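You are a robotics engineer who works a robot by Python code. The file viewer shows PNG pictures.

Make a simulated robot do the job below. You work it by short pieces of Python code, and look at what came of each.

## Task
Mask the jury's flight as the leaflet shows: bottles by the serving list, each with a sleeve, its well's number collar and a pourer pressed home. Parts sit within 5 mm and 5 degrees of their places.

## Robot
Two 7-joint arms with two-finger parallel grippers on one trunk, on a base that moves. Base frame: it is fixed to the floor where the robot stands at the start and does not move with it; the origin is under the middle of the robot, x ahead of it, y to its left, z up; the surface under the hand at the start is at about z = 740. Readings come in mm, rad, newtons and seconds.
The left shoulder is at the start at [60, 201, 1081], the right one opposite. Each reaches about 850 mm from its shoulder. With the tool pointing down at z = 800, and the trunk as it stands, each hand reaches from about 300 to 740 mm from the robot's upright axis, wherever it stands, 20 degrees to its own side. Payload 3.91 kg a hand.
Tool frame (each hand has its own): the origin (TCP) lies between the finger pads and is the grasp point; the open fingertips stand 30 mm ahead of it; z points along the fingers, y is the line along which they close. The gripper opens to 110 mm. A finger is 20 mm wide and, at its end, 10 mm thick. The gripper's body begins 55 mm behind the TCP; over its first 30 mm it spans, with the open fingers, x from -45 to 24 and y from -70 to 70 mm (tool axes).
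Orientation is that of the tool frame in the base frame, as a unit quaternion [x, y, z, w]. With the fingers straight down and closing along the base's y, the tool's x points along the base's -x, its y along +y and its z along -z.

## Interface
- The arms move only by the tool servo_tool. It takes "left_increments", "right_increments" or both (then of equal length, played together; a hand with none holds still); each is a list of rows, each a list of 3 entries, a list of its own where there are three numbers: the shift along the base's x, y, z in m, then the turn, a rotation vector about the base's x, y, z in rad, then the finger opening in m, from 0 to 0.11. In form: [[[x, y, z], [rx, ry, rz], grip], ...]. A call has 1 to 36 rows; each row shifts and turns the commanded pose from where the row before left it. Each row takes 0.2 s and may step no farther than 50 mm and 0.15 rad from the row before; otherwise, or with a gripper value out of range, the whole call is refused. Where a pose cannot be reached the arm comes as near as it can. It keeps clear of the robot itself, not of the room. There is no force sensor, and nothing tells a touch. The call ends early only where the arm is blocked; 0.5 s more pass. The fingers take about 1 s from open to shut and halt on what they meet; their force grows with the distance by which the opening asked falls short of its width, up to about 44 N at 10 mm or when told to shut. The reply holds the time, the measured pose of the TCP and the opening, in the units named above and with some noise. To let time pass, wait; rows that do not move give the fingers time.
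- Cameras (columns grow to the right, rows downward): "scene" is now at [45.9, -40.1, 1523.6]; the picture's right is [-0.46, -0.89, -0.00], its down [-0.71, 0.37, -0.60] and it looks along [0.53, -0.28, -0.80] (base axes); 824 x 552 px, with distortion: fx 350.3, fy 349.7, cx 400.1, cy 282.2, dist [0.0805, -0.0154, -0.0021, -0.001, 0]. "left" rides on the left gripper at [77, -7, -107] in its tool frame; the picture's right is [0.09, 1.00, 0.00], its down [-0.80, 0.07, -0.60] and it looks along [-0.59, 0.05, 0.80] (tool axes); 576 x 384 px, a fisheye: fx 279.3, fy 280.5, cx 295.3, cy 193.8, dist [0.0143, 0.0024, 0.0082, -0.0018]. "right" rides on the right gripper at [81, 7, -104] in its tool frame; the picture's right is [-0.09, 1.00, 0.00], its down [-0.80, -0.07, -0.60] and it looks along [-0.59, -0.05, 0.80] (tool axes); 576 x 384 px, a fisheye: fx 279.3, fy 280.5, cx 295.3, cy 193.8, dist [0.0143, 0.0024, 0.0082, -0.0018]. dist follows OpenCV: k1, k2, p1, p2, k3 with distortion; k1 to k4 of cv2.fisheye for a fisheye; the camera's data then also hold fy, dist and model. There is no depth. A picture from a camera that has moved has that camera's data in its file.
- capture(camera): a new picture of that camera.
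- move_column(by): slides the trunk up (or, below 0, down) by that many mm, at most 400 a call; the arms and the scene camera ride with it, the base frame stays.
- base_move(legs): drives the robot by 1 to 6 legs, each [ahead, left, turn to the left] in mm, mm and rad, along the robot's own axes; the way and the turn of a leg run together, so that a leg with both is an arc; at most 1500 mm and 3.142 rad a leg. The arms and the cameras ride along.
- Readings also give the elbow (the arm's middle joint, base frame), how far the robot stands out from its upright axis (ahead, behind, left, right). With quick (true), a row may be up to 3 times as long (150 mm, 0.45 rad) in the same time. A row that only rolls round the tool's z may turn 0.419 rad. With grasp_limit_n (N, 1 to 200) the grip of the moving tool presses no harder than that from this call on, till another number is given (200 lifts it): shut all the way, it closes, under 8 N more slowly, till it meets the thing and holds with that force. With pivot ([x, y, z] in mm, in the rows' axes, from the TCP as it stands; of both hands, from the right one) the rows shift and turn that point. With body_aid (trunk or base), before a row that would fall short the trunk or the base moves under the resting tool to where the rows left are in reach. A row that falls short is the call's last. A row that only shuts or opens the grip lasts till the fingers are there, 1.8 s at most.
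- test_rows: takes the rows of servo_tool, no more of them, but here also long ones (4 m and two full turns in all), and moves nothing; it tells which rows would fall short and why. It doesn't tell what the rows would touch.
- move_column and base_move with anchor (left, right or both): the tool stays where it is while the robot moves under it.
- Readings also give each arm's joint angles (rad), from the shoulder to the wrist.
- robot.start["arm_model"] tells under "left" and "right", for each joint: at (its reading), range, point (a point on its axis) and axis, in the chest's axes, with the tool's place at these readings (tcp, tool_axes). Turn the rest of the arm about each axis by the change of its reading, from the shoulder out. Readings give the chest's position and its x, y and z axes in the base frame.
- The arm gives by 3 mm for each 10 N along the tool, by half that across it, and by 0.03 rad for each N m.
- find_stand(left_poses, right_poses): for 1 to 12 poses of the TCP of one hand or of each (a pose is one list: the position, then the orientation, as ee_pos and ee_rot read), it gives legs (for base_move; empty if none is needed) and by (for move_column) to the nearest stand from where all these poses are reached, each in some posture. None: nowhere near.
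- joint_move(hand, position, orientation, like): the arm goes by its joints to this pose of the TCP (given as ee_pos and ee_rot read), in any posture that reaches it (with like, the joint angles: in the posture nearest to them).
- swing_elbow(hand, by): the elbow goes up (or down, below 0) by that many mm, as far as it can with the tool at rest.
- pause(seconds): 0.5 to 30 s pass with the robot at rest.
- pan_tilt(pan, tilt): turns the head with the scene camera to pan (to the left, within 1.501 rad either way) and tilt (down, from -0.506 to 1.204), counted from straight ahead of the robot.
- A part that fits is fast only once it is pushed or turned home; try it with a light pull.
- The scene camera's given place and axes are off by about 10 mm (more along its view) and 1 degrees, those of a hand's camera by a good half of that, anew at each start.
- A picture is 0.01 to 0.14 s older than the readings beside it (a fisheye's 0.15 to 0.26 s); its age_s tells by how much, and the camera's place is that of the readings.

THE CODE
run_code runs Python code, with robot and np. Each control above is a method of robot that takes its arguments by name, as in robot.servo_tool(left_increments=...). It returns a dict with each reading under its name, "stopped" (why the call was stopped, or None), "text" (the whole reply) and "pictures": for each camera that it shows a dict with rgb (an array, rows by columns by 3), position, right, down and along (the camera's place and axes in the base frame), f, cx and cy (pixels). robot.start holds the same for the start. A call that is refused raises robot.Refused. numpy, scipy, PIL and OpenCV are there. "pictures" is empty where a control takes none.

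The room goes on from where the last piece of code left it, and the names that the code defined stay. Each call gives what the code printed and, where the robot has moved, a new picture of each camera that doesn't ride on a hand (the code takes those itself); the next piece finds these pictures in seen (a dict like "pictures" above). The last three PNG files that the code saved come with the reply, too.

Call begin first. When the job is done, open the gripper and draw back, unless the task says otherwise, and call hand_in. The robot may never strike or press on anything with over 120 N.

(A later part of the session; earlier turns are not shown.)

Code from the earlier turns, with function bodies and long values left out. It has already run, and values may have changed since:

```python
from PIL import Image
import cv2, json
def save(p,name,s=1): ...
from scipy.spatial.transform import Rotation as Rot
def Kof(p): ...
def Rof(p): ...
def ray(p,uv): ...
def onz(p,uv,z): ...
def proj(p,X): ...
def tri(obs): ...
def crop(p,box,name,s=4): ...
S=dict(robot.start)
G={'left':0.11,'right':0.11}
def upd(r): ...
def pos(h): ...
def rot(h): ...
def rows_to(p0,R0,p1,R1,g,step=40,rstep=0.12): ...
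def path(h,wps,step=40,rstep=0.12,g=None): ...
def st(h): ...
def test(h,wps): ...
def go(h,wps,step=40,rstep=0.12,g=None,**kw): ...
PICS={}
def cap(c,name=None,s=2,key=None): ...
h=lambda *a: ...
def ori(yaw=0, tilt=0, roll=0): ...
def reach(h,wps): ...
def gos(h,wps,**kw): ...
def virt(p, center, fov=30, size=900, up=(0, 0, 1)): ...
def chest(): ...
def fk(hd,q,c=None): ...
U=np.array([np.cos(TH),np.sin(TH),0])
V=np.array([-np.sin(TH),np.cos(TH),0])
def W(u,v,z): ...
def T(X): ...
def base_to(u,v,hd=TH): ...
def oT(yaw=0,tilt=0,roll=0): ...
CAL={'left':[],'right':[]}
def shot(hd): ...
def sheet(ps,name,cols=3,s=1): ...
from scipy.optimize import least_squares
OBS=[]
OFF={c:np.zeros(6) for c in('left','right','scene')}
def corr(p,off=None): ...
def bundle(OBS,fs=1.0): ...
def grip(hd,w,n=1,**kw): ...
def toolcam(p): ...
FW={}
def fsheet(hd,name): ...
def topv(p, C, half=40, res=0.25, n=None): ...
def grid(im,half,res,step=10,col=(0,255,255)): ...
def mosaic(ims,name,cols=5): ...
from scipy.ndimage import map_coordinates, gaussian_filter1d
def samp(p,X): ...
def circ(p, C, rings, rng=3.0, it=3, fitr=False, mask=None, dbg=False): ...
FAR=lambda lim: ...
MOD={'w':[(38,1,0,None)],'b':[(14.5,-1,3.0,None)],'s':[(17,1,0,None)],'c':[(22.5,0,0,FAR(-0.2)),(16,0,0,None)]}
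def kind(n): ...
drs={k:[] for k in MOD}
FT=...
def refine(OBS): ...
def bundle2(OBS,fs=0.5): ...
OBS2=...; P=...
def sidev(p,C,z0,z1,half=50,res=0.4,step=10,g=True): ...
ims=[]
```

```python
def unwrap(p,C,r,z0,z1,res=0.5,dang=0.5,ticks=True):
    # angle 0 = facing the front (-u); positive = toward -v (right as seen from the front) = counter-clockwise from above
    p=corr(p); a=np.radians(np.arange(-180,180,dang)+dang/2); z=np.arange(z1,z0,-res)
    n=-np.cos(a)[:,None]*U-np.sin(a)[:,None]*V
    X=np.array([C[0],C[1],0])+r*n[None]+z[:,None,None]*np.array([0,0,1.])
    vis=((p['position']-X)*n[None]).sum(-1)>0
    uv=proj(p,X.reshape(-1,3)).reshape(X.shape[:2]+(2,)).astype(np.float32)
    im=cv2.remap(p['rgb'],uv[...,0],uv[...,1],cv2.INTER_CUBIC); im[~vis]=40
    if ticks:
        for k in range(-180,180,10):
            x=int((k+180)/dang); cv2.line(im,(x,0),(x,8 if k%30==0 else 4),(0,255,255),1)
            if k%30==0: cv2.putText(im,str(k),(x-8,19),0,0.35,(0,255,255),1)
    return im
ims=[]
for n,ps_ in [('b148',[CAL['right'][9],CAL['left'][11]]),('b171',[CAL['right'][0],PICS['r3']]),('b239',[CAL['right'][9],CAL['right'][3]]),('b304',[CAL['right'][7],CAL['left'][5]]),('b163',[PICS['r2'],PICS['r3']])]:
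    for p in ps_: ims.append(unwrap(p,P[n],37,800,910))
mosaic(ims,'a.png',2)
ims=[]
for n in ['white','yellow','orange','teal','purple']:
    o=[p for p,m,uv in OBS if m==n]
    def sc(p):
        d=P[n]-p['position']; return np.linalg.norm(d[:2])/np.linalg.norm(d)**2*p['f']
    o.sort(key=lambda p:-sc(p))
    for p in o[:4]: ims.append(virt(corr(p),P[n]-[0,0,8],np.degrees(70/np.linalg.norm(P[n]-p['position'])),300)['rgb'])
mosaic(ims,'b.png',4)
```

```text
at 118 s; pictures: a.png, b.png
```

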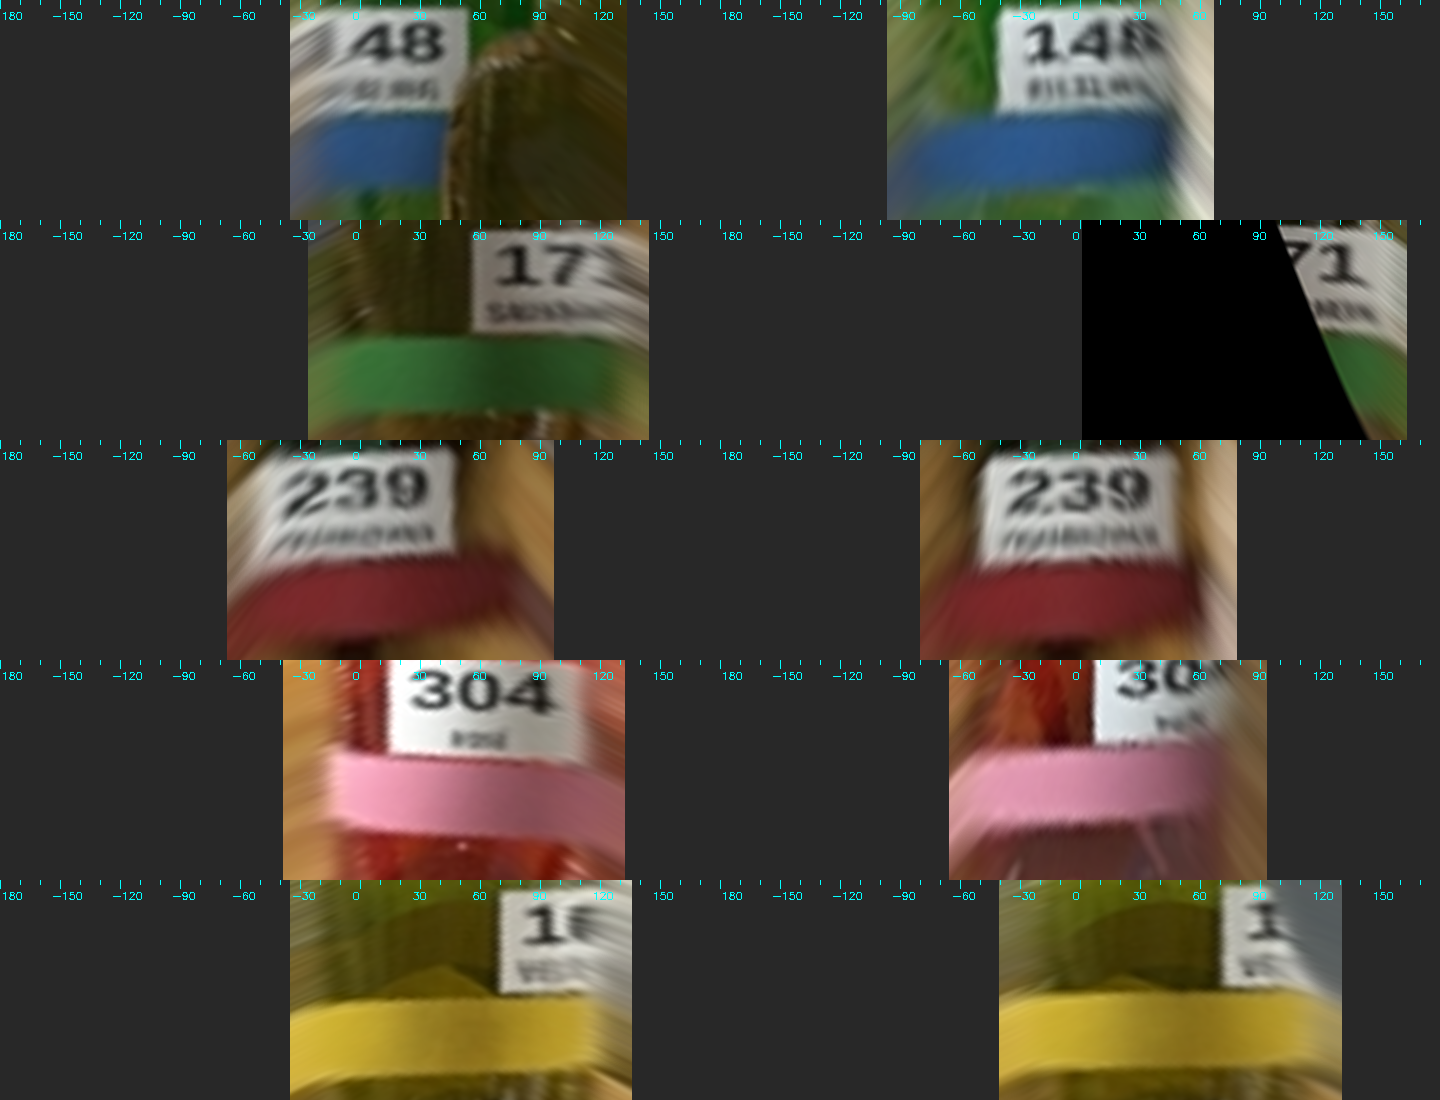

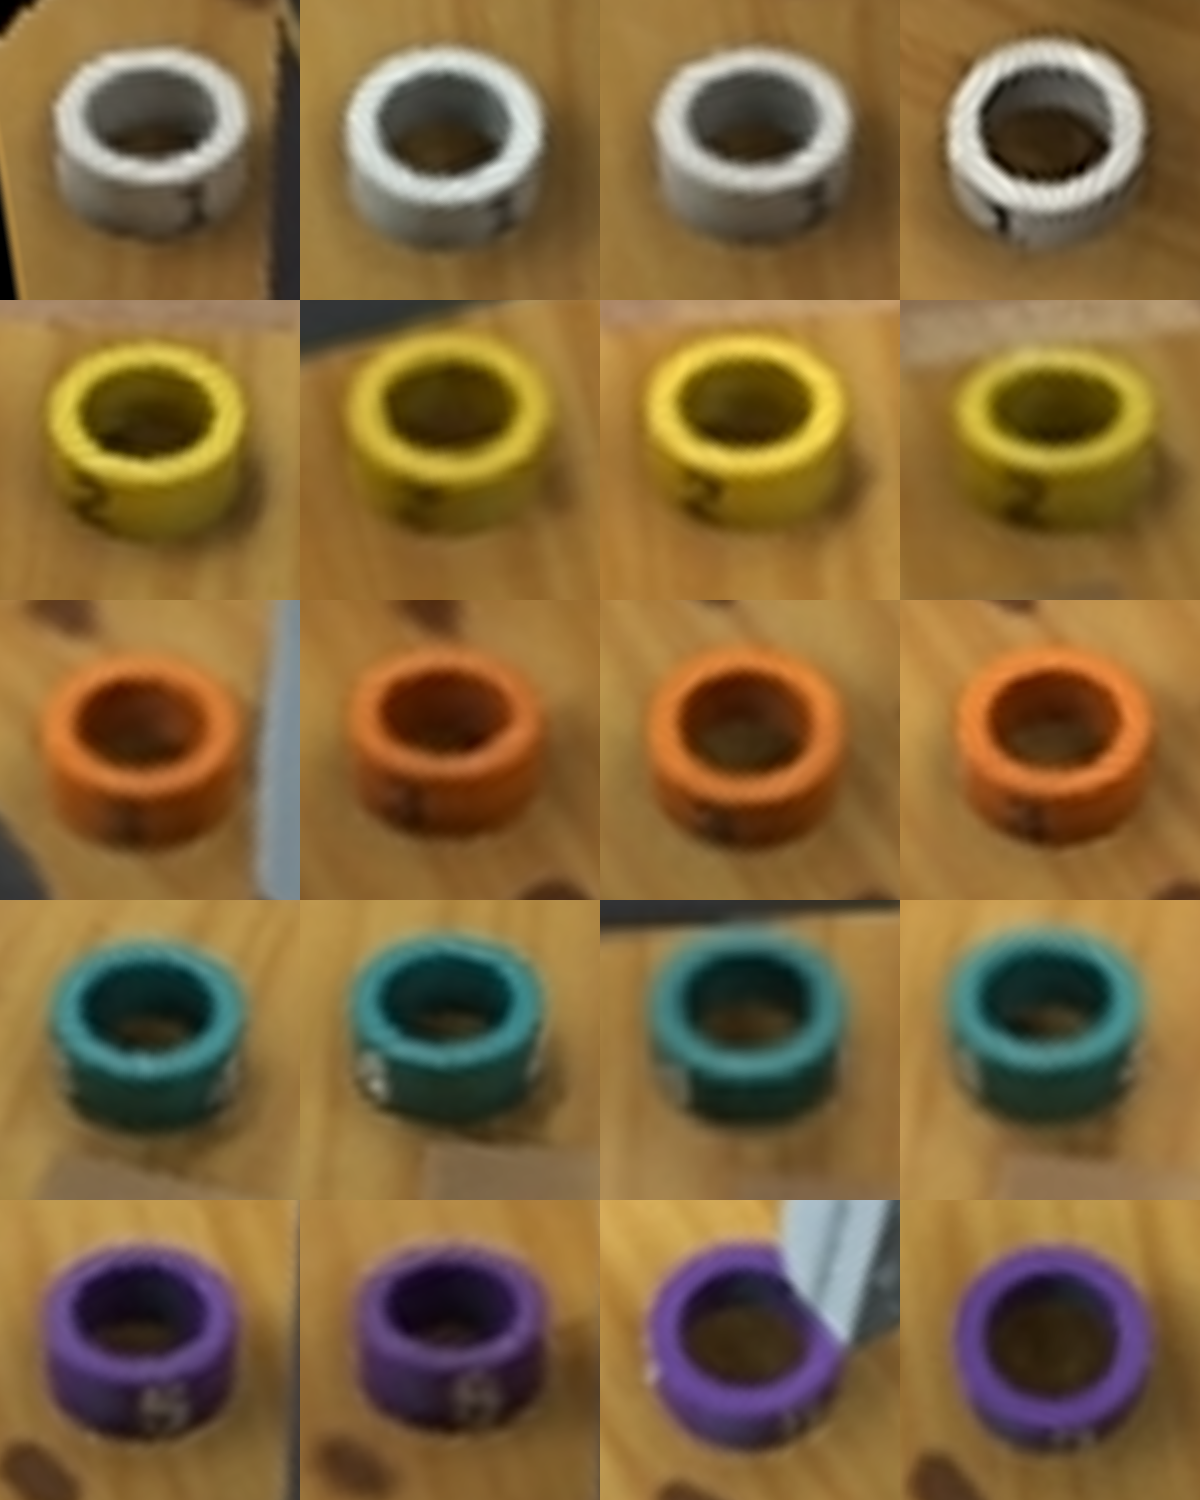

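```python
CT={}
for hd in CAL:
    CT[hd]=Rot.concatenate([p['R'].inv()*Rot.from_matrix(Rof(p)) for p in CAL[hd]]).mean()
def cap(c,name=None,s=2,key=None):
    p=robot.capture(camera=c)['pictures'][c]
    if c!='scene': p['tcp']=pos(c); p['R']=Rot.from_matrix(Rof(p))*CT[c].inv(); p['w']=S[c+'_width']
    p['cam']=c
    if name: save(p,name+'.png',s)
    if key or name: PICS[key or name]=p
    return p
def err(hd,p,R): return np.array(p,float)-pos(hd),(R*rot(hd).inv()).as_rotvec()
def fine(hd,p,R,n=4,tol=0.5,rtol=0.003,v=False,z=True,**kw):
    for i in range(n+1):
        e,a=err(hd,p,R)
        if not z: e[2]=0
        if v: print('  err',T(e),np.round(a*1000))
        if (np.linalg.norm(e)<tol and np.linalg.norm(a)<rtol) or i==n: break
        assert np.linalg.norm(e)<15 and np.linalg.norm(a)<0.1,(e,a)
        upd(robot.servo_tool(**{hd+'_increments':[[list(map(float,e/1000)),list(map(float,a)),G[hd]]]},**kw))
    return T(e)
def sT(hd):
    M=rot(hd).as_matrix(); print(hd,'uvz',T(pos(hd)),'z',np.round(T(M[:,2]),3).tolist(),'x',np.round(T(M[:,0]),3).tolist(),'w',S[hd+'_width'],'q',S[hd+'_joint angles'],'elb',T(S[hd+'_elbow']),'chest',S['chest position'][2])
hd='right'; R0=oT(0,0,0); tgt=P['b239']*[1,1,0]+[0,0,1095]
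gos(hd,[(W(600,-340,1150),R0),(tgt,R0)],g=0.07)
fine(hd,tgt,R0,v=True,n=5); sT(hd)
p=shot(hd); sT(hd); save(p,'a.png',2)
C=circ(p,P['b239'],MOD['b']); print(T(C[0]),C[1:])
```

```text
err [-1.3 -2.3  1.3] [-6. -3.  0.]
  err [ 0.2 -0.1 -0.5] [7. 7. 0.]
  err [1.6 1.2 0.6] [-4. -4.  0.]
  err [ 0.5 -0.8 -0.9] [-4. -4.  0.]
  err [-1.6  1.1  1.8] [6. 3. 2.]
  err [ 0.9 -0.6 -2.7] [0. 4. 0.]
right uvz [ 652.8 -329.8 1097.7] z [0.004, 0.0, -1.0] x [-1.0, 0.0, -0.004] w 69.6 q [-0.391, 0.81, -0.482, 1.126, -0.005, 1.276, 0.042] elb [ 350.  -341.9 1392.5] chest 1140.3
right uvz [ 652.8 -329.8 1097.4] z [0.002, 0.0, -1.0] x [-1.0, 0.0, -0.002] w 69.6 q [-0.391, 0.81, -0.482, 1.126, -0.005, 1.278, 0.042] elb [ 350.  -341.9 1392.5] chest 1140.3
[ 651.9 -329.9 1043.1] (0.2803971804421461, 49, np.float64(0.0))
at 125 s; pictures: scene, a.png
```

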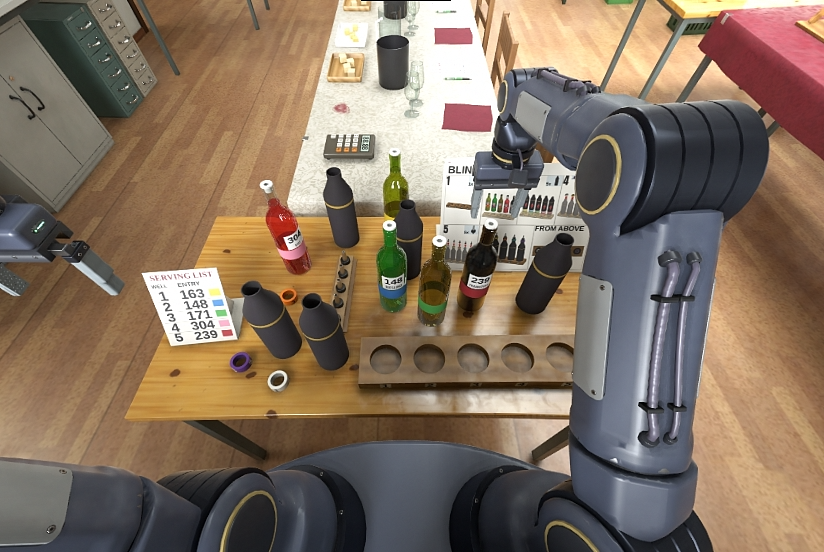

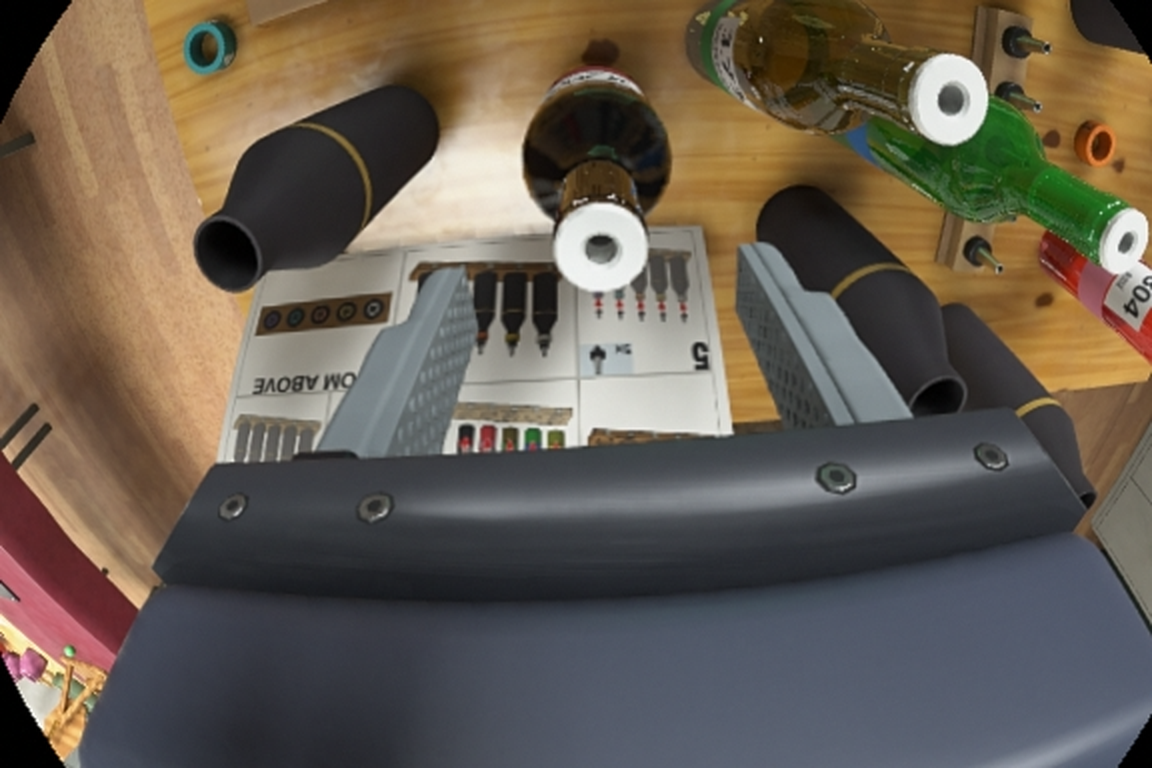

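```python
def inc(hd,d=(0,0,0),a=(0,0,0),n=1,**kw):
    d=W(*d)/1000/n; a=W(*a)/n
    return upd(robot.servo_tool(**{hd+'_increments':[[list(map(float,d)),list(map(float,a)),G[hd]]]*n},**kw))
for d in [(0,0,0)]*4+[(1,0,0)]*4+[(-1,0,0)]*4+[(0,1,0)]*3+[(0,-1,0)]*3:
    inc(hd,d); a=T(pos(hd)); t0=S['clock']; p=shot(hd)
    C=circ(p,P['b239'],MOD['b'])[0]; Ct=circ(p,P['teal']*[1,1,0]+[0,0,757],MOD['c'],rng=5)[0]
    print(d,t0,'read',a,T(p['tcp']),'tilt',np.round(T(p['R'].as_matrix()[:,2])[:2]*1000,1),'top',T(C)[:2],'px',np.round(proj(corr(p),C),2).tolist(),'teal',T(Ct)[:2])
```

```text
(0, 0, 0) 125.0 read [ 652.8 -329.8 1097.3] [ 652.8 -329.8 1097.4] tilt [2.5 1.4] top [ 651.9 -329.9] px [300.05, 124.92] teal [ 533.7 -647.9]
(0, 0, 0) 125.8 read [ 652.8 -329.8 1097.4] [ 652.8 -329.8 1097.4] tilt [2.5 1.5] top [ 651.9 -329.9] px [300.04, 124.89] teal [ 533.7 -647.9]
(0, 0, 0) 126.6 read [ 652.8 -329.8 1097.4] [ 652.8 -329.8 1097.4] tilt [2.5 1.5] top [ 652.  -329.9] px [300.08, 124.97] teal [ 533.7 -647.9]
(0, 0, 0) 127.4 read [ 652.8 -329.8 1097.4] [ 652.8 -329.8 1097.4] tilt [2.5 1.4] top [ 652.  -329.9] px [300.08, 124.96] teal [ 533.8 -647.9]
(1, 0, 0) 128.2 read [ 652.8 -329.8 1097.4] [ 652.8 -329.8 1097.4] tilt [2.5 1.4] top [ 651.9 -329.9] px [299.97, 124.82] teal [ 533.7 -647.9]
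(1, 0, 0) 129.1 read [ 654.6 -330.4 1096.1] [ 654.5 -330.3 1096. ] tilt [3.5 2.8] top [ 652.2 -330.9] px [300.32, 122.86] teal [ 534.3 -648.8]
(1, 0, 0) 130.4 read [ 655.8 -329.7 1096.2] [ 655.7 -329.6 1096.1] tilt [1.7 2.8] top [ 651.7 -330.1] px [299.33, 120.98] teal [ 532.8 -647.4]
(1, 0, 0) 131.2 read [ 655.6 -329.7 1096.1] [ 655.7 -329.6 1096.1] tilt [1.7 2.9] top [ 651.6 -330.2] px [299.33, 120.85] teal [ 532.8 -647.4]
(-1, 0, 0) 132.0 read [ 655.7 -329.8 1096.1] [ 655.6 -329.7 1096.1] tilt [1.7 2.9] top [ 651.6 -330.2] px [299.35, 120.84] teal [ 532.8 -647.4]
(-1, 0, 0) 133.1 read [ 654.6 -330.  1097.1] [ 654.7 -329.9 1097.2] tilt [2.8 1.9] top [ 652.  -330.4] px [300.25, 122.71] teal [ 532.9 -648.3]
(-1, 0, 0) 134.0 read [ 653.9 -330.7 1098.4] [ 653.9 -330.7 1098.4] tilt [4.  1.7] top [ 653.9 -331. ] px [300.83, 123.67] teal [ 535.4 -649.4]
(-1, 0, 0) 134.9 read [ 651.8 -329.2 1095.7] [ 651.8 -329.2 1095.8] tilt [2.5 1.5] top [ 653.1 -330.3] px [299.87, 125.71] teal [ 534.6 -648.5]
(0, 1, 0) 135.9 read [ 652.6 -330.  1095.8] [ 652.6 -329.9 1095.8] tilt [3.6 1. ] top [ 653.8 -330.2] px [298.51, 125.29] teal [ 535.4 -649.2]
(0, 1, 0) 137.0 read [ 652.8 -328.2 1097.6] [ 652.8 -328.2 1097.6] tilt [3.  2.6] top [ 652.  -330.7] px [295.98, 125.1] teal [ 534.4 -648.2]
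(0, 1, 0) 137.7 read [ 652.7 -328.2 1097.6] [ 652.8 -328.3 1097.6] tilt [3.1 2.6] top [ 651.7 -331.1] px [295.47, 124.64] teal [ 534.4 -648.2]
(0, -1, 0) 138.9 read [ 652.3 -328.5 1095.9] [ 652.8 -328.6 1096.3] tilt [3.1 2.6] top [ 652.1 -331. ] px [296.35, 125.69] teal [ 534.3 -648.2]
(0, -1, 0) 139.9 read [ 651.8 -329.4 1096.6] [ 651.8 -329.4 1096.5] tilt [3.3 3.3] top [ 652.6 -329.1] px [298.63, 127.06] teal [ 534.8 -646.2]
(0, -1, 0) 140.9 read [ 653.2 -330.6 1096.5] [ 653.2 -330.7 1096.6] tilt [2.8 2.4] top [ 652.6 -330.2] px [300.93, 126.2] teal [ 533.8 -648.5]
at 141 s; pictures: scene
```

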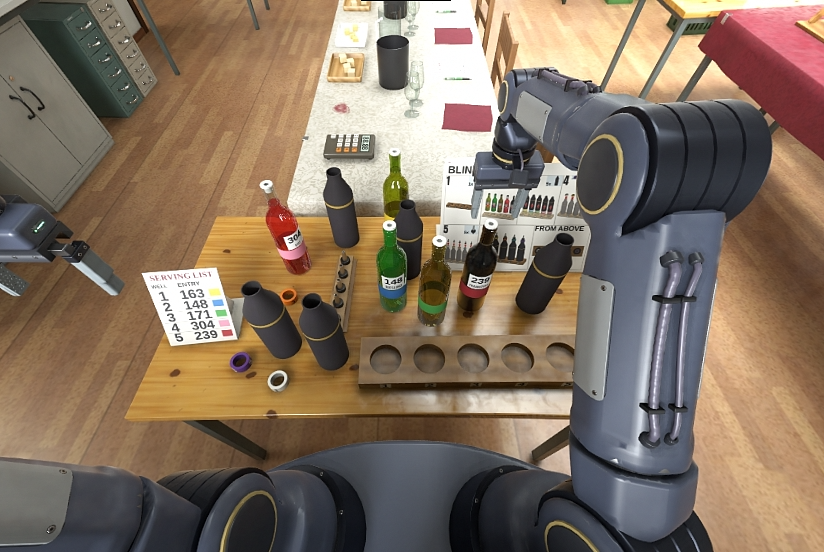

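```python
CMD={}
def sync(hd): CMD[hd]=[pos(hd),rot(hd)]
def path(hd,wps,step=40,rstep=0.12,g=None):
    p,R=CMD[hd]; rows=[]
    for w in wps:
        p1=np.array(w[0],float) if w[0] is not None else p; R1=w[1] if w[1] is not None else R
        rows+=rows_to(p,R,p1,R1,G[hd] if g is None else g,step,rstep); p,R=p1,R1
    return rows
def play(hd,rows,**kw):
    for i in range(0,len(rows),36):
        r=upd(robot.servo_tool(**{hd+'_increments':rows[i:i+36]},**kw))
        for d,a,g in rows[i:i+36]:
            CMD[hd]=[CMD[hd][0]+np.array(d)*1000,Rot.from_rotvec(a)*CMD[hd][1]]
        if r.get('stopped') or 'short' in r['text'] or 'blocked' in r['text']:
            print(r['text']); sync(hd); raise RuntimeError('stopped')
    return r
def dev(hd): return T(pos(hd)-CMD[hd][0]),T((rot(hd)*CMD[hd][1].inv()).as_rotvec()*1000)
def go(hd,wps,step=40,rstep=0.12,g=None,learn=0.0,**kw):
    if g is not None: G[hd]=g
    r=play(hd,path(hd,wps,step,rstep),**kw)
    if learn:
        p,R=CMD[hd]; CMD[hd]=[p+learn*(pos(hd)-p),Rot.from_rotvec(learn*(rot(hd)*R.inv()).as_rotvec())*R]
    return r
def inc(hd,d=(0,0,0),a=(0,0,0),n=1,**kw):
    d=W(*d)/1000/n; a=W(*a)/n
    return play(hd,[[list(map(float,d)),list(map(float,a)),G[hd]]]*n,**kw)
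def at(P3,z): return np.array([P3[0],P3[1],z],float)
sync('left');sync('right')
P['b239']=W(652.5,-330.2,1043)
go(hd,[(at(P['b239'],1060),R0)],g=0.06,step=20); print(dev(hd))
go(hd,[(at(P['b239'],1020),R0)],step=15); print(dev(hd))
p=shot(hd); save(p,'a.png',2); sT(hd)
C=circ(p,P['b239'],MOD['b']); print(T(C[0]),C[1:],'in tool',p['R'].inv().apply(C[0]-p['tcp']))
```

```text
(array([ 0.1,  0.2, -0.1]), array([-0. , -0. , -0.4]))
(array([ 0.1,  1. , -0. ]), array([ 0. ,  0. , -0.4]))
right uvz [ 653.1 -330.6 1020.5] z [0.0, 0.0, -1.0] x [-1.0, 0.0, 0.0] w 60.1 q [-0.344, 0.895, -0.461, 1.222, 0.005, 1.093, 0.037] elb [ 373.6 -342.6 1372.7] chest 1140.3
[ 653.  -330.7 1043. ] (0.27808467394569664, 28, np.float64(0.0)) in tool [  0.1  -0.1 -22.5]
at 144 s; pictures: scene, a.png
```

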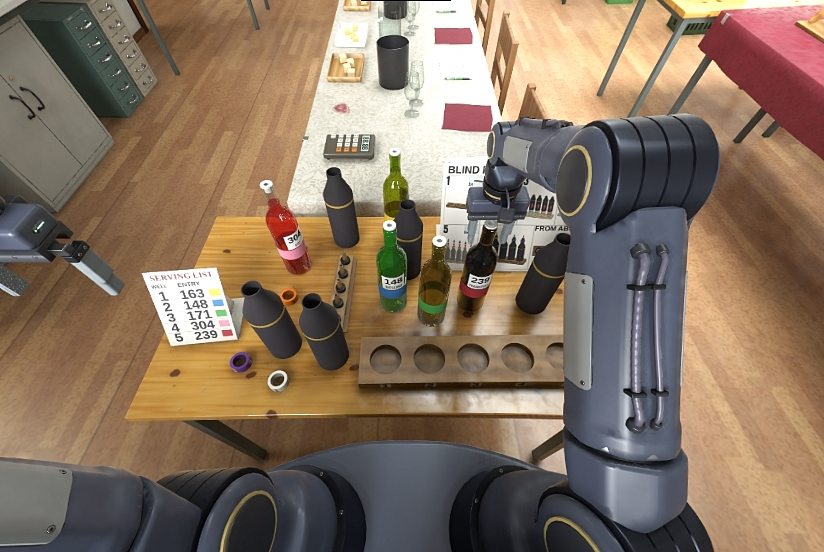

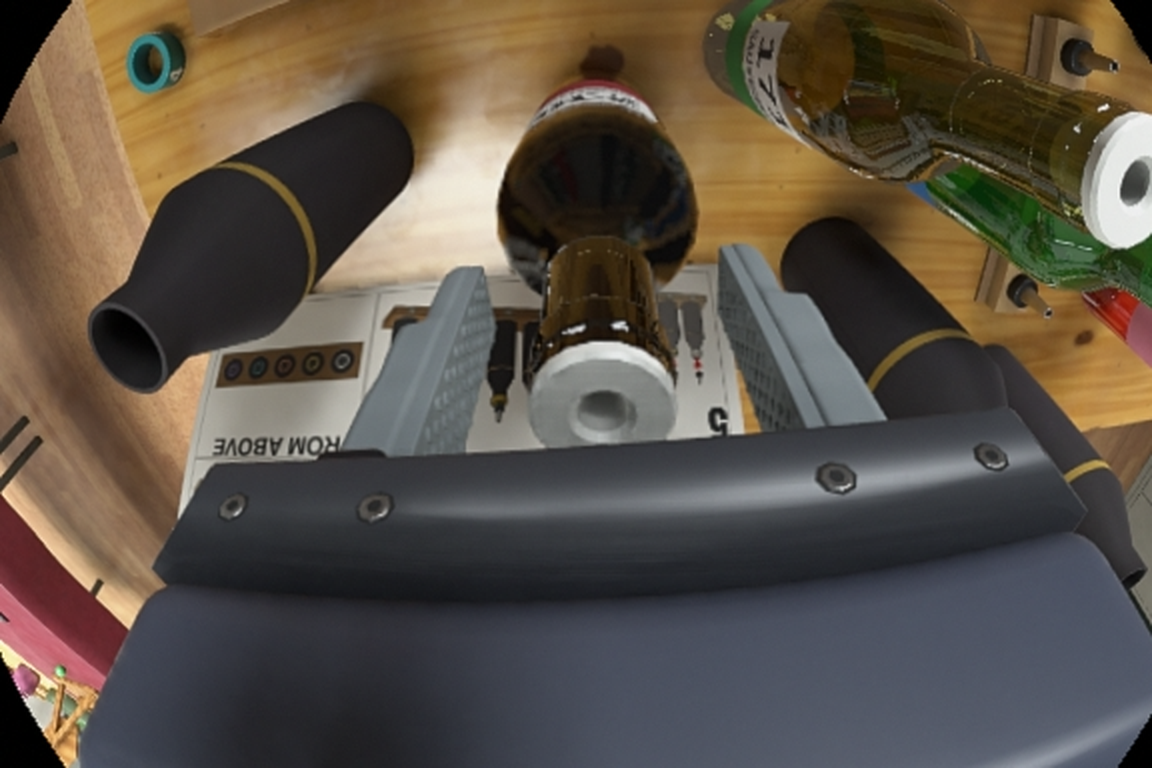

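```python
def grip(hd,w,n=1,**kw):
    G[hd]=w/1000; play(hd,[[[0,0,0],[0,0,0],w/1000]]*n,**kw); return S[hd+'_width']
grip(hd,36); print(grip(hd,0)); pa=shot(hd); print(dev(hd))
inc(hd,(0,0,15),n=3); print(dev(hd)); inc(hd,(0,0,45),n=3); print(dev(hd))
pb=shot(hd); sT(hd)
def pair(ps,box,name,s=4,cols=None):
    mosaic([np.array(Image.fromarray(p['rgb']).crop(box).resize(((box[2]-box[0])*s,(box[3]-box[1])*s),Image.BICUBIC)) for p in ps],name,cols or len(ps))
pair([pa,pb],(220,0,380,240),'a.png',5)
```

```text
29.7
(array([-0.3, -0.1,  0.8]), array([-2.2,  1.8, -0.4]))
(array([-0.2, -0.1, -0.7]), array([-0.2,  2. , -0.4]))
(array([-1.3, -0.6, -0.7]), array([-2.2,  1.8, -0.4]))
right uvz [ 651.1 -330.8 1079. ] z [-0.002, -0.0, -1.0] x [-1.0, 0.0, 0.002] w 29.7 q [-0.393, 0.827, -0.496, 1.154, 0.009, 1.241, 0.035] elb [ 357.1 -340.  1389.5] chest 1140.8
at 149 s; pictures: scene, a.png
```

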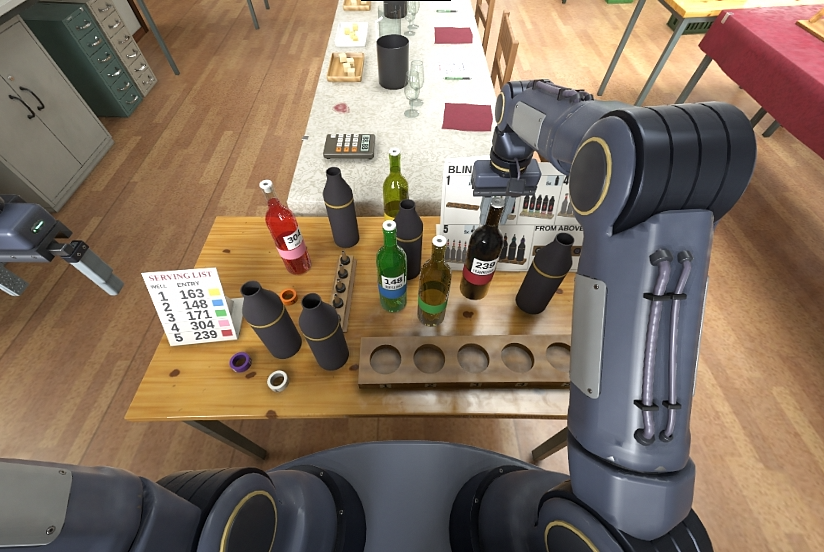

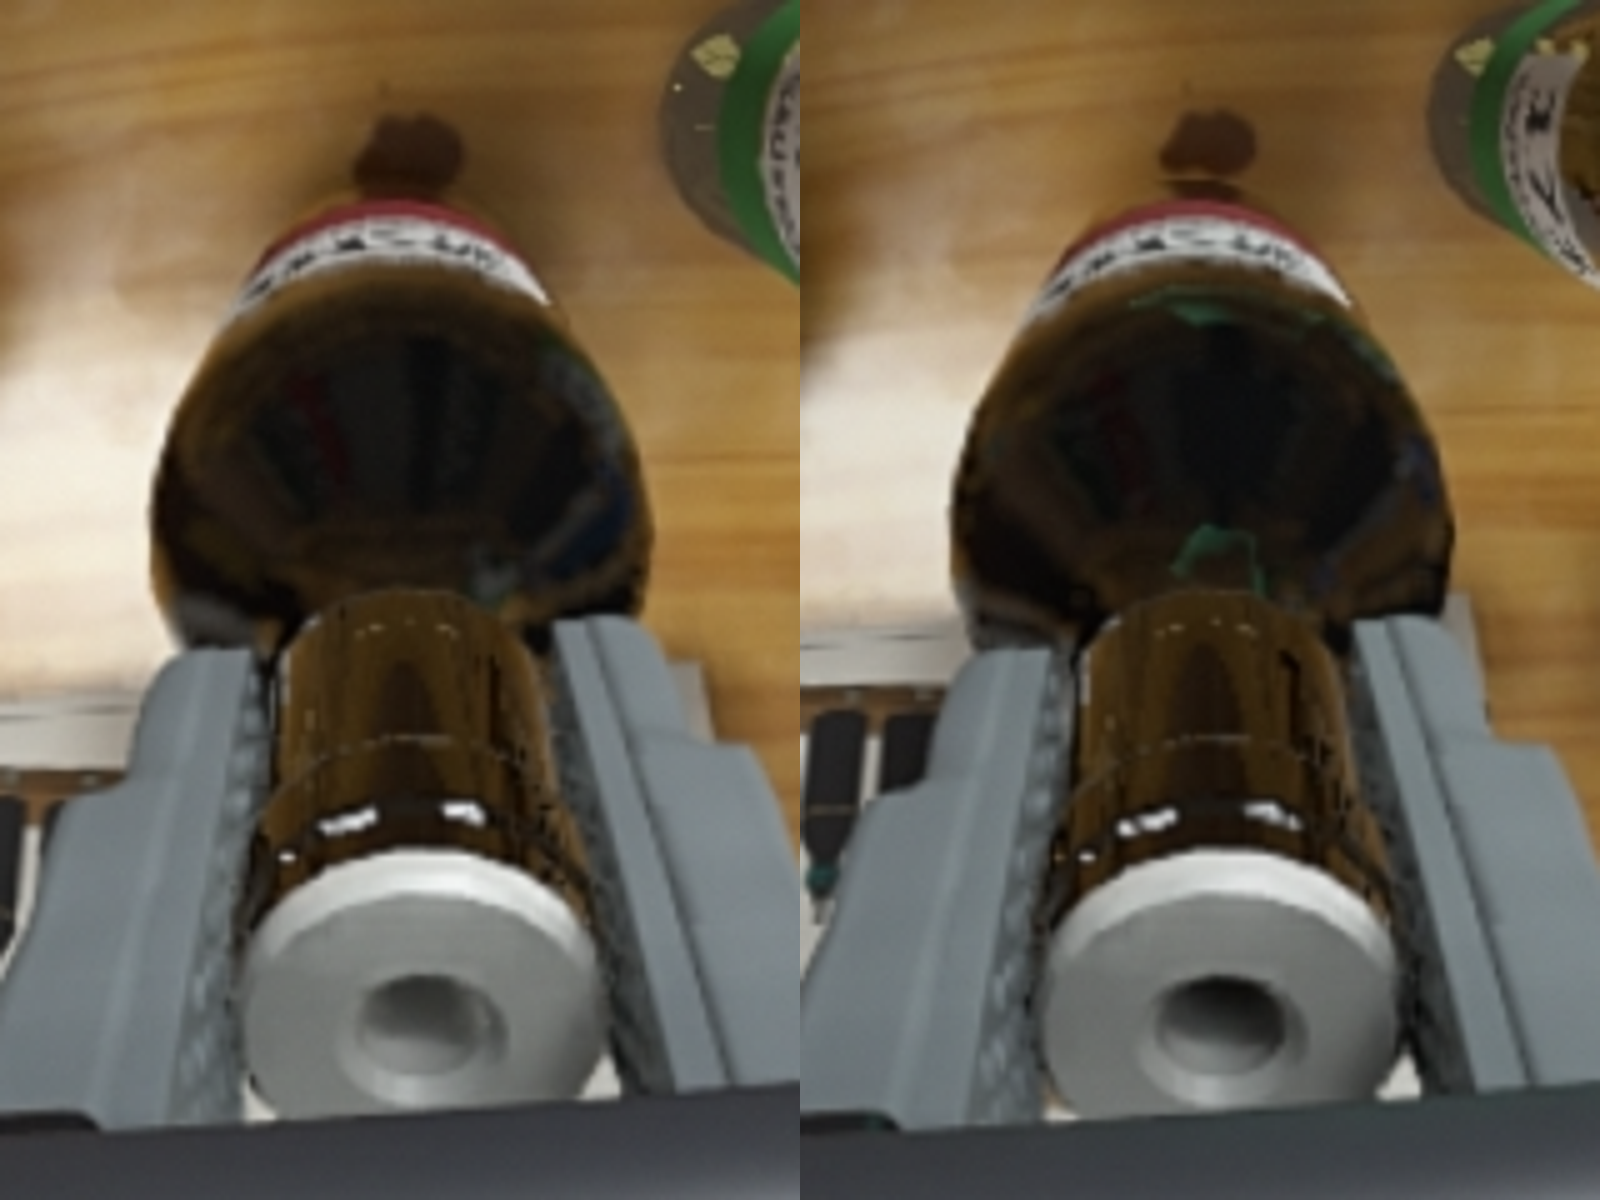

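```python
def segmask(p,segs):
    # True where the pixel is NOT covered by the given capsules (A,B,r) or by the gripper
    p=corr(p); M=np.zeros(p['rgb'].shape[:2],np.uint8)
    for A,B,r in segs:
        ang=np.linspace(0,2*np.pi,40); ring=np.c_[np.cos(ang),np.sin(ang),0*ang]*r
        for t in np.linspace(0,1,16):
            uv=proj(p,A+(B-A)*t+ring); cv2.fillPoly(M,[np.round(uv).astype(np.int32)],1)
    if p['cam']!='scene':
        q=toolcam(p); w=p['w']/2
        for sy in(-1,1):
            pts=np.array([[x,sy*y,z] for x in(-12,12) for y in(w-1,w+20) for z in(-55,-20,0,32)])
            cv2.fillConvexPoly(M,cv2.convexHull(np.round(proj(q,pts)).astype(np.int32)),1)
        M[(205 if p['cam']=='right' else 215):]=1
    def f(uv):
        x,y=int(round(uv[0])),int(round(uv[1]))
        return 1<=x<M.shape[1]-1 and 1<=y<M.shape[0]-1 and not M[y,x]
    return f
ZR=773
RK=np.array([T(P['w%d'%i])[:2] for i in range(1,6)]); k=np.arange(5); cu=np.polyfit(k,RK[:,0],1); cv_=np.polyfit(k,RK[:,1],1); print(cu,cv_)
WELL={i+1:W(np.polyval(cu,i),np.polyval(cv_,i),ZR) for i in range(5)}
def wells(p,segs,which=range(1,6)):
    m=segmask(p,segs); out={}
    for i in which:
        C,e,ni,dr=circ(p,WELL[i],MOD['w'],rng=4,mask=m)
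        if ni>=15: out[i]=C; print(' well',i,'off',T(C-WELL[i])[:2],'e %.2f'%e,ni)
    return out
def held(p,L,r): 
    z=p['R'].as_matrix()[:,2]; return (p['tcp']+z*60,p['tcp']+z*L,r)
gos(hd,[(W(530,-380,1080),R0),(W(490,-470,1080),R0)],step=20)
p=shot(hd); wells(p,[held(p,282,39)]); save(p,'a.png',2)
gos(hd,[(at(WELL[5],1066),R0)],step=15); print(dev(hd))
p=shot(hd); wells(p,[held(p,282,38)]); pair([p],(200,0,440,150),'b.png',6); sT(hd)
```

```text
[  1.8 466.3] [-105.9 -100.7]
 well 1 off [-1.5 -0.3] e 0.34 72
 well 2 off [-1.5 -0.3] e 0.32 72
 well 3 off [-1.6 -0.3] e 0.27 72
 well 4 off [-1.3 -0.4] e 0.24 45
 well 5 off [-1.3  0.5] e 0.16 44
(array([-0.3,  0.5,  1.6]), array([1.6, 4.2, 1.6]))
 well 1 off [0.2 2.4] e 0.24 72
 well 2 off [0.1 1.9] e 0.23 72
 well 3 off [0. 1.] e 0.15 72
 well 4 off [-0.   0.3] e 0.17 72
right uvz [ 473.1 -523.8 1067.6] z [-0.004, 0.002, -1.0] x [-1.0, -0.002, 0.004] w 29.7 q [-0.208, 0.314, -0.649, 1.782, -0.159, 0.974, -0.326] elb [ 228.3 -440.8 1448.2] chest 1139.8
at 154 s; pictures: scene, a.png, b.png
```

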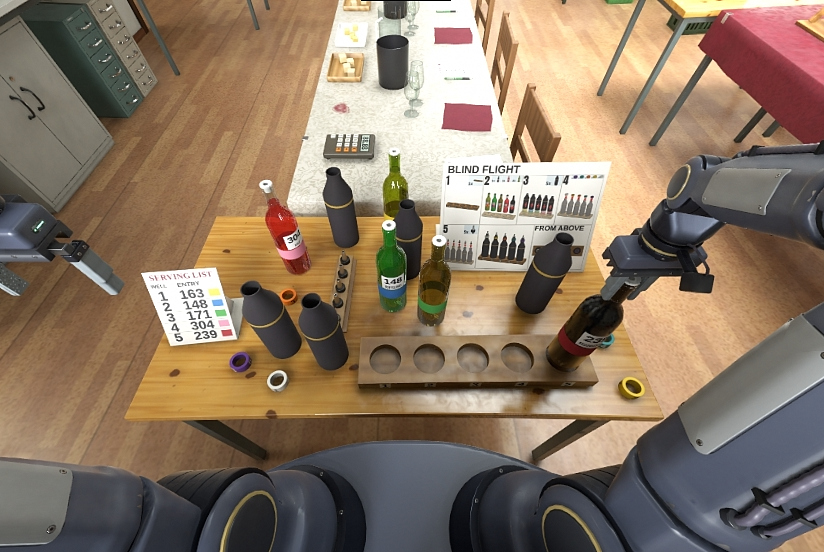

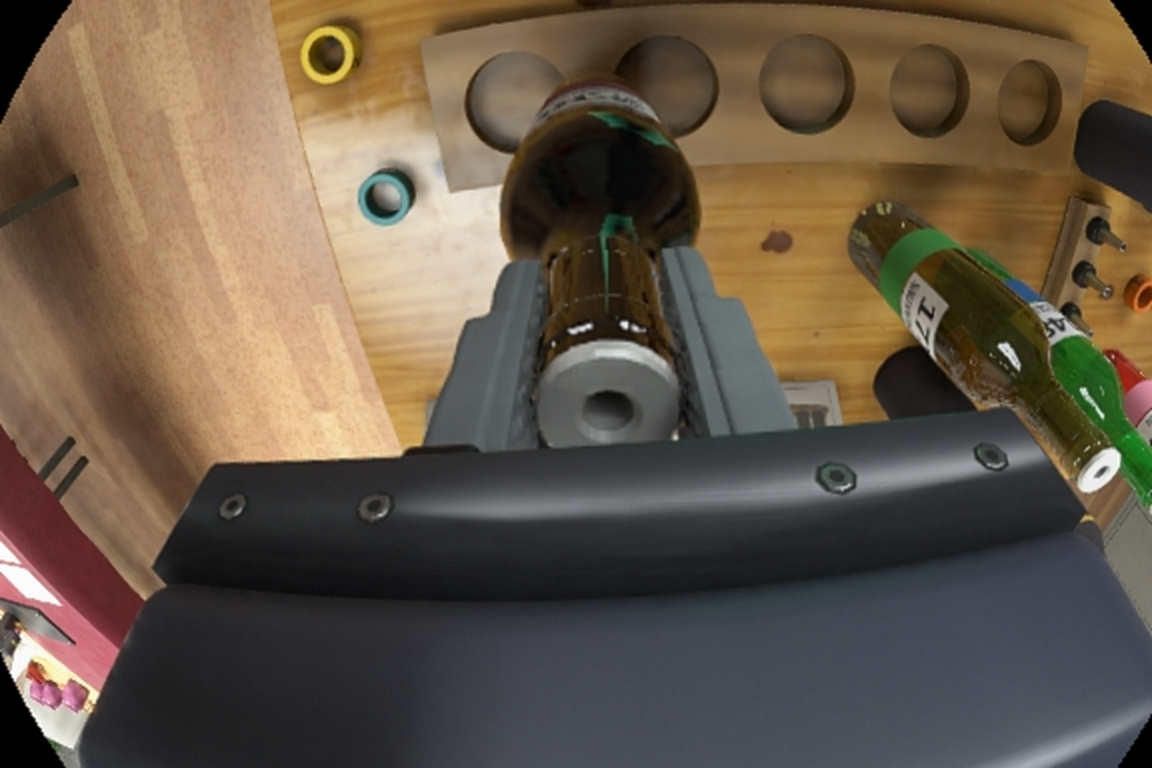

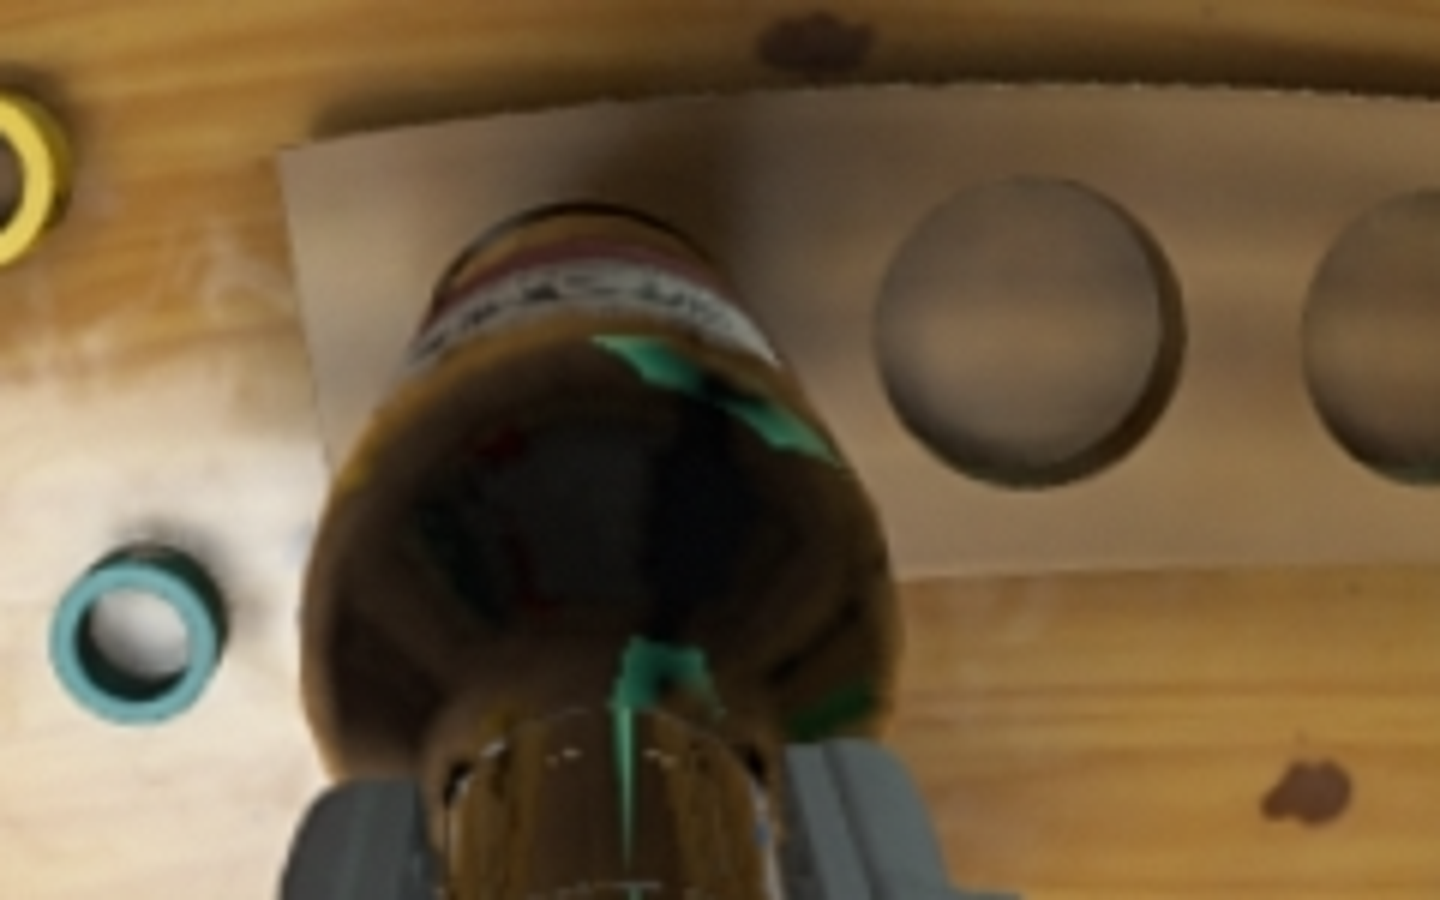

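```python
def ring(C,r,ax=(0,0,1),n=90):
    ax=np.array(ax,float); ax/=np.linalg.norm(ax); e1=np.cross(ax,V); e1/=np.linalg.norm(e1); e2=np.cross(ax,e1)
    a=np.linspace(0,2*np.pi,n,endpoint=False); return np.array(C,float)+r*(np.cos(a)[:,None]*e1+np.sin(a)[:,None]*e2)
def over(p,box,s,items,gam=1):
    im=np.array(Image.fromarray(p['rgb']).crop(box).resize(((box[2]-box[0])*s,(box[3]-box[1])*s),Image.BICUBIC))
    if gam!=1: im=(255*(im/255.)**gam).astype(np.uint8)
    q=corr(p)
    for X,col in items:
        for uv in (proj(q,X).reshape(-1,2)-box[:2]+.5)*s:
            if np.all(np.abs(uv)<1e5): cv2.circle(im,(int(round(uv[0]-.5)),int(round(uv[1]-.5))),1,col,-1)
    return im
def tp(p,x): return p['tcp']+p['R'].apply(x)
RED,GRN,CYA,YEL=(255,0,0),(0,255,0),(0,255,255),(255,255,0)
ims=[]
for q in (pa,p):
    z=q['R'].as_matrix()[:,2]
    it=[(ring(tp(q,[0,0,281]),37,z,40),RED),(ring(tp(q,[0,0,1020-803]),37,z,40),YEL),(ring(tp(q,[0,0,1020-838]),37,z,40),YEL),(ring(tp(q,[0,0,1020-935]),37,z,40),YEL),(ring(WELL[5],38.4,n=40),CYA),(ring(tp(q,[0,0,-23]),14.4,z,40),RED),(ring(tp(q,[0,0,-23]),6.8,z,20),RED)]
    ims.append(over(q,(240,20,360,230),7,it,0.7))
mosaic(ims,'a.png',2)
```

```text
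at 154 s; pictures: a.png
```

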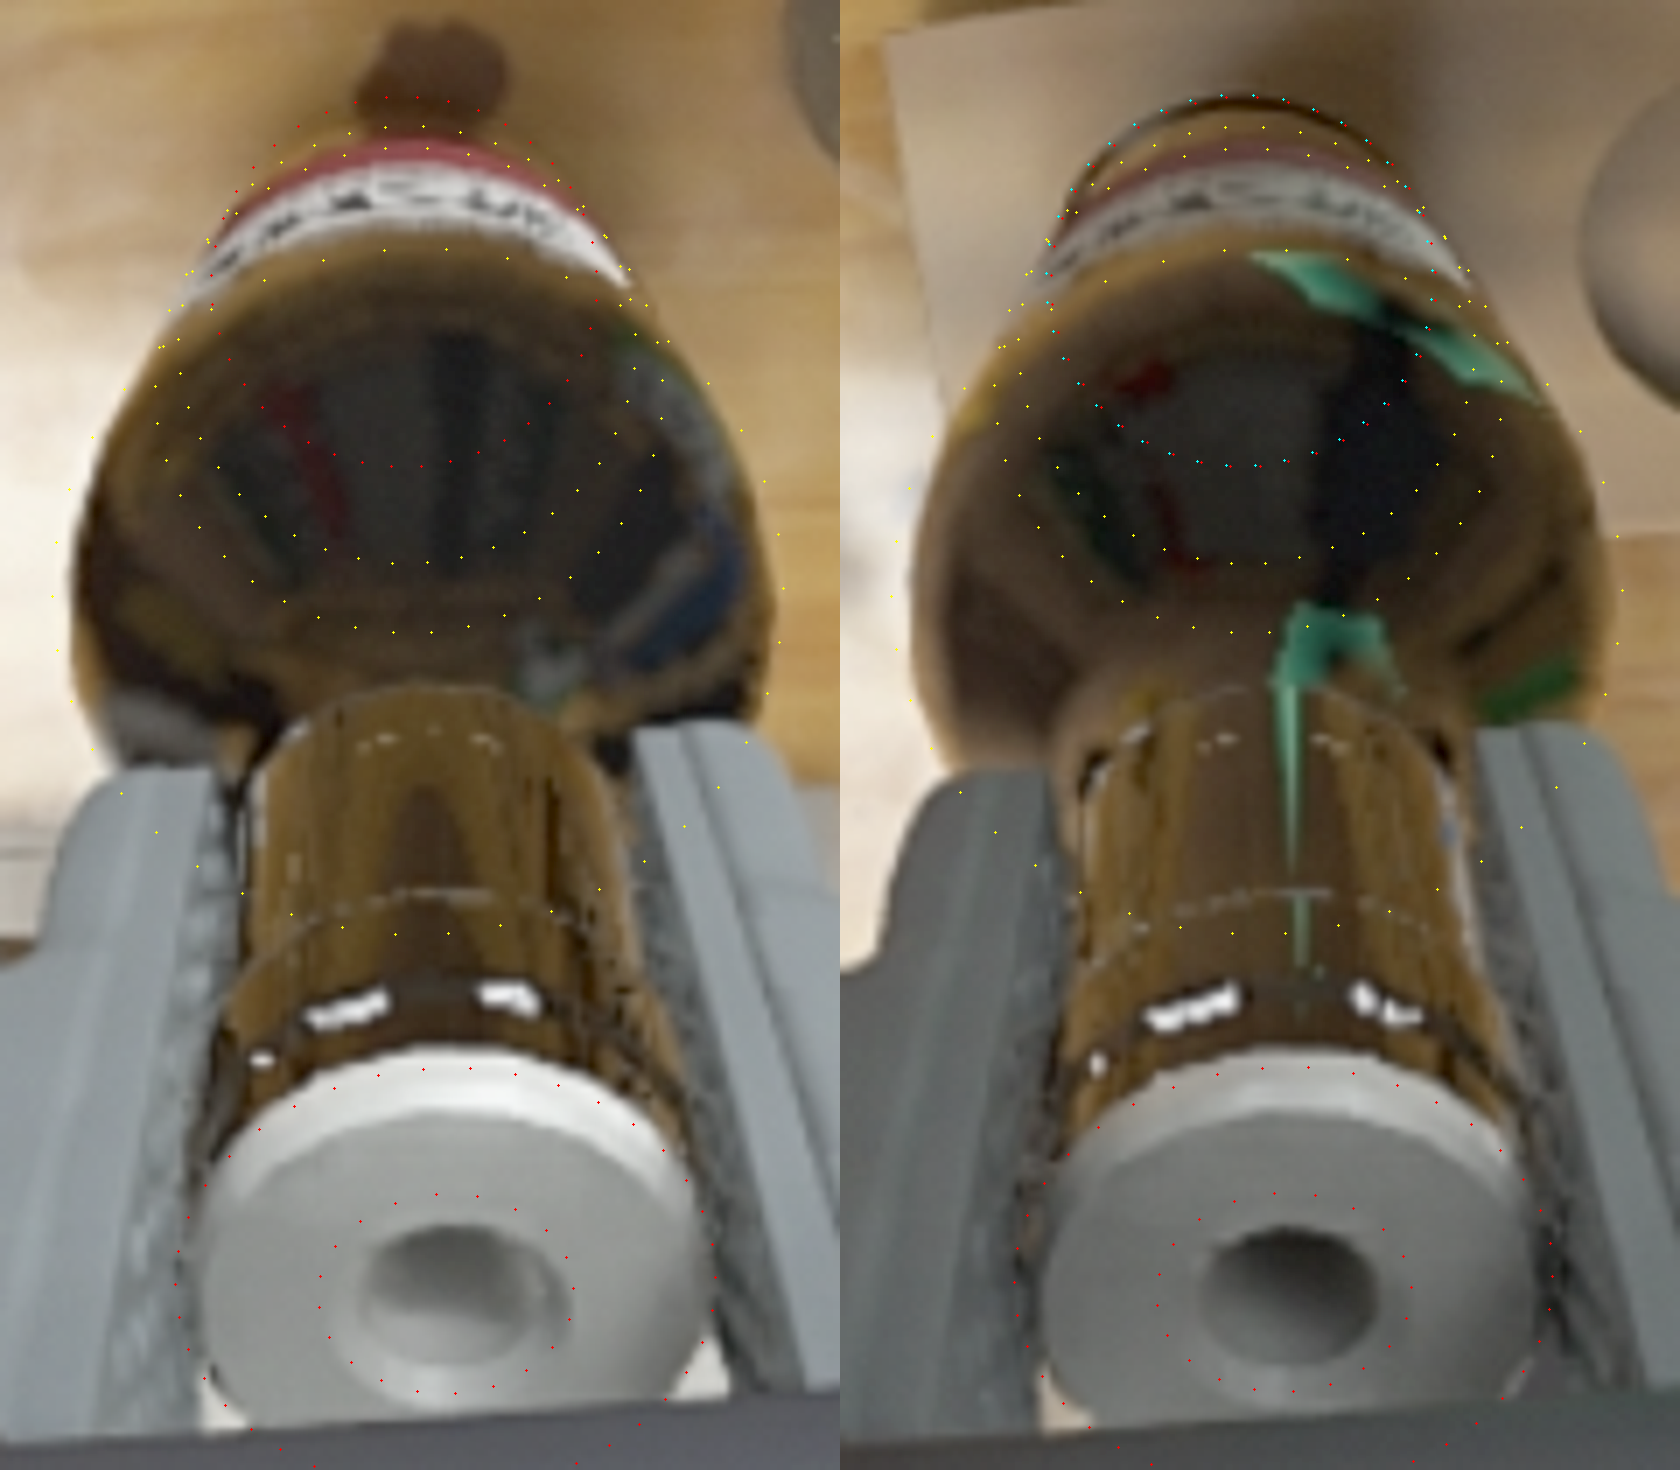

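```python
def lower(hd,zmin,step=3,thr=2.6,base=None,v=True):
    log=[]
    while CMD[hd][0][2]>zmin+0.01:
        inc(hd,(0,0,-min(step,CMD[hd][0][2]-zmin))); d,a=dev(hd); log.append((round(float(CMD[hd][0][2]),1),np.round(d,1).tolist()))
        if d[2]-(base or 0)>thr: break
    if v: print(log)
    return pos(hd)[2]
z=lower(hd,1024,step=3,thr=3.2); print(z,dev(hd))
p=shot(hd); pair([p],(200,0,440,240),'a.png',5)
```

```text
[(1063.0, [-0.2, 0.3, 0.4]), (1060.0, [0.5, 1.3, 1.6]), (1057.0, [0.0, 1.3, 1.8]), (1054.0, [0.0, 1.8, 0.4]), (1051.0, [-1.3, 1.2, -0.8]), (1048.0, [0.2, -0.7, 0.5]), (1045.0, [-0.6, 1.2, 0.5]), (1042.0, [-0.9, 1.4, -0.3]), (1039.0, [0.9, 1.0, -0.8]), (1036.0, [-0.6, 0.5, 0.4]), (1033.0, [-0.3, 1.6, 2.2]), (1030.0, [-0.6, 1.8, 5.2])]
1035.2 (array([-0.6,  1.8,  5.2]), array([-0.2,  2. , -0.4]))
at 161 s; pictures: scene, a.png
```

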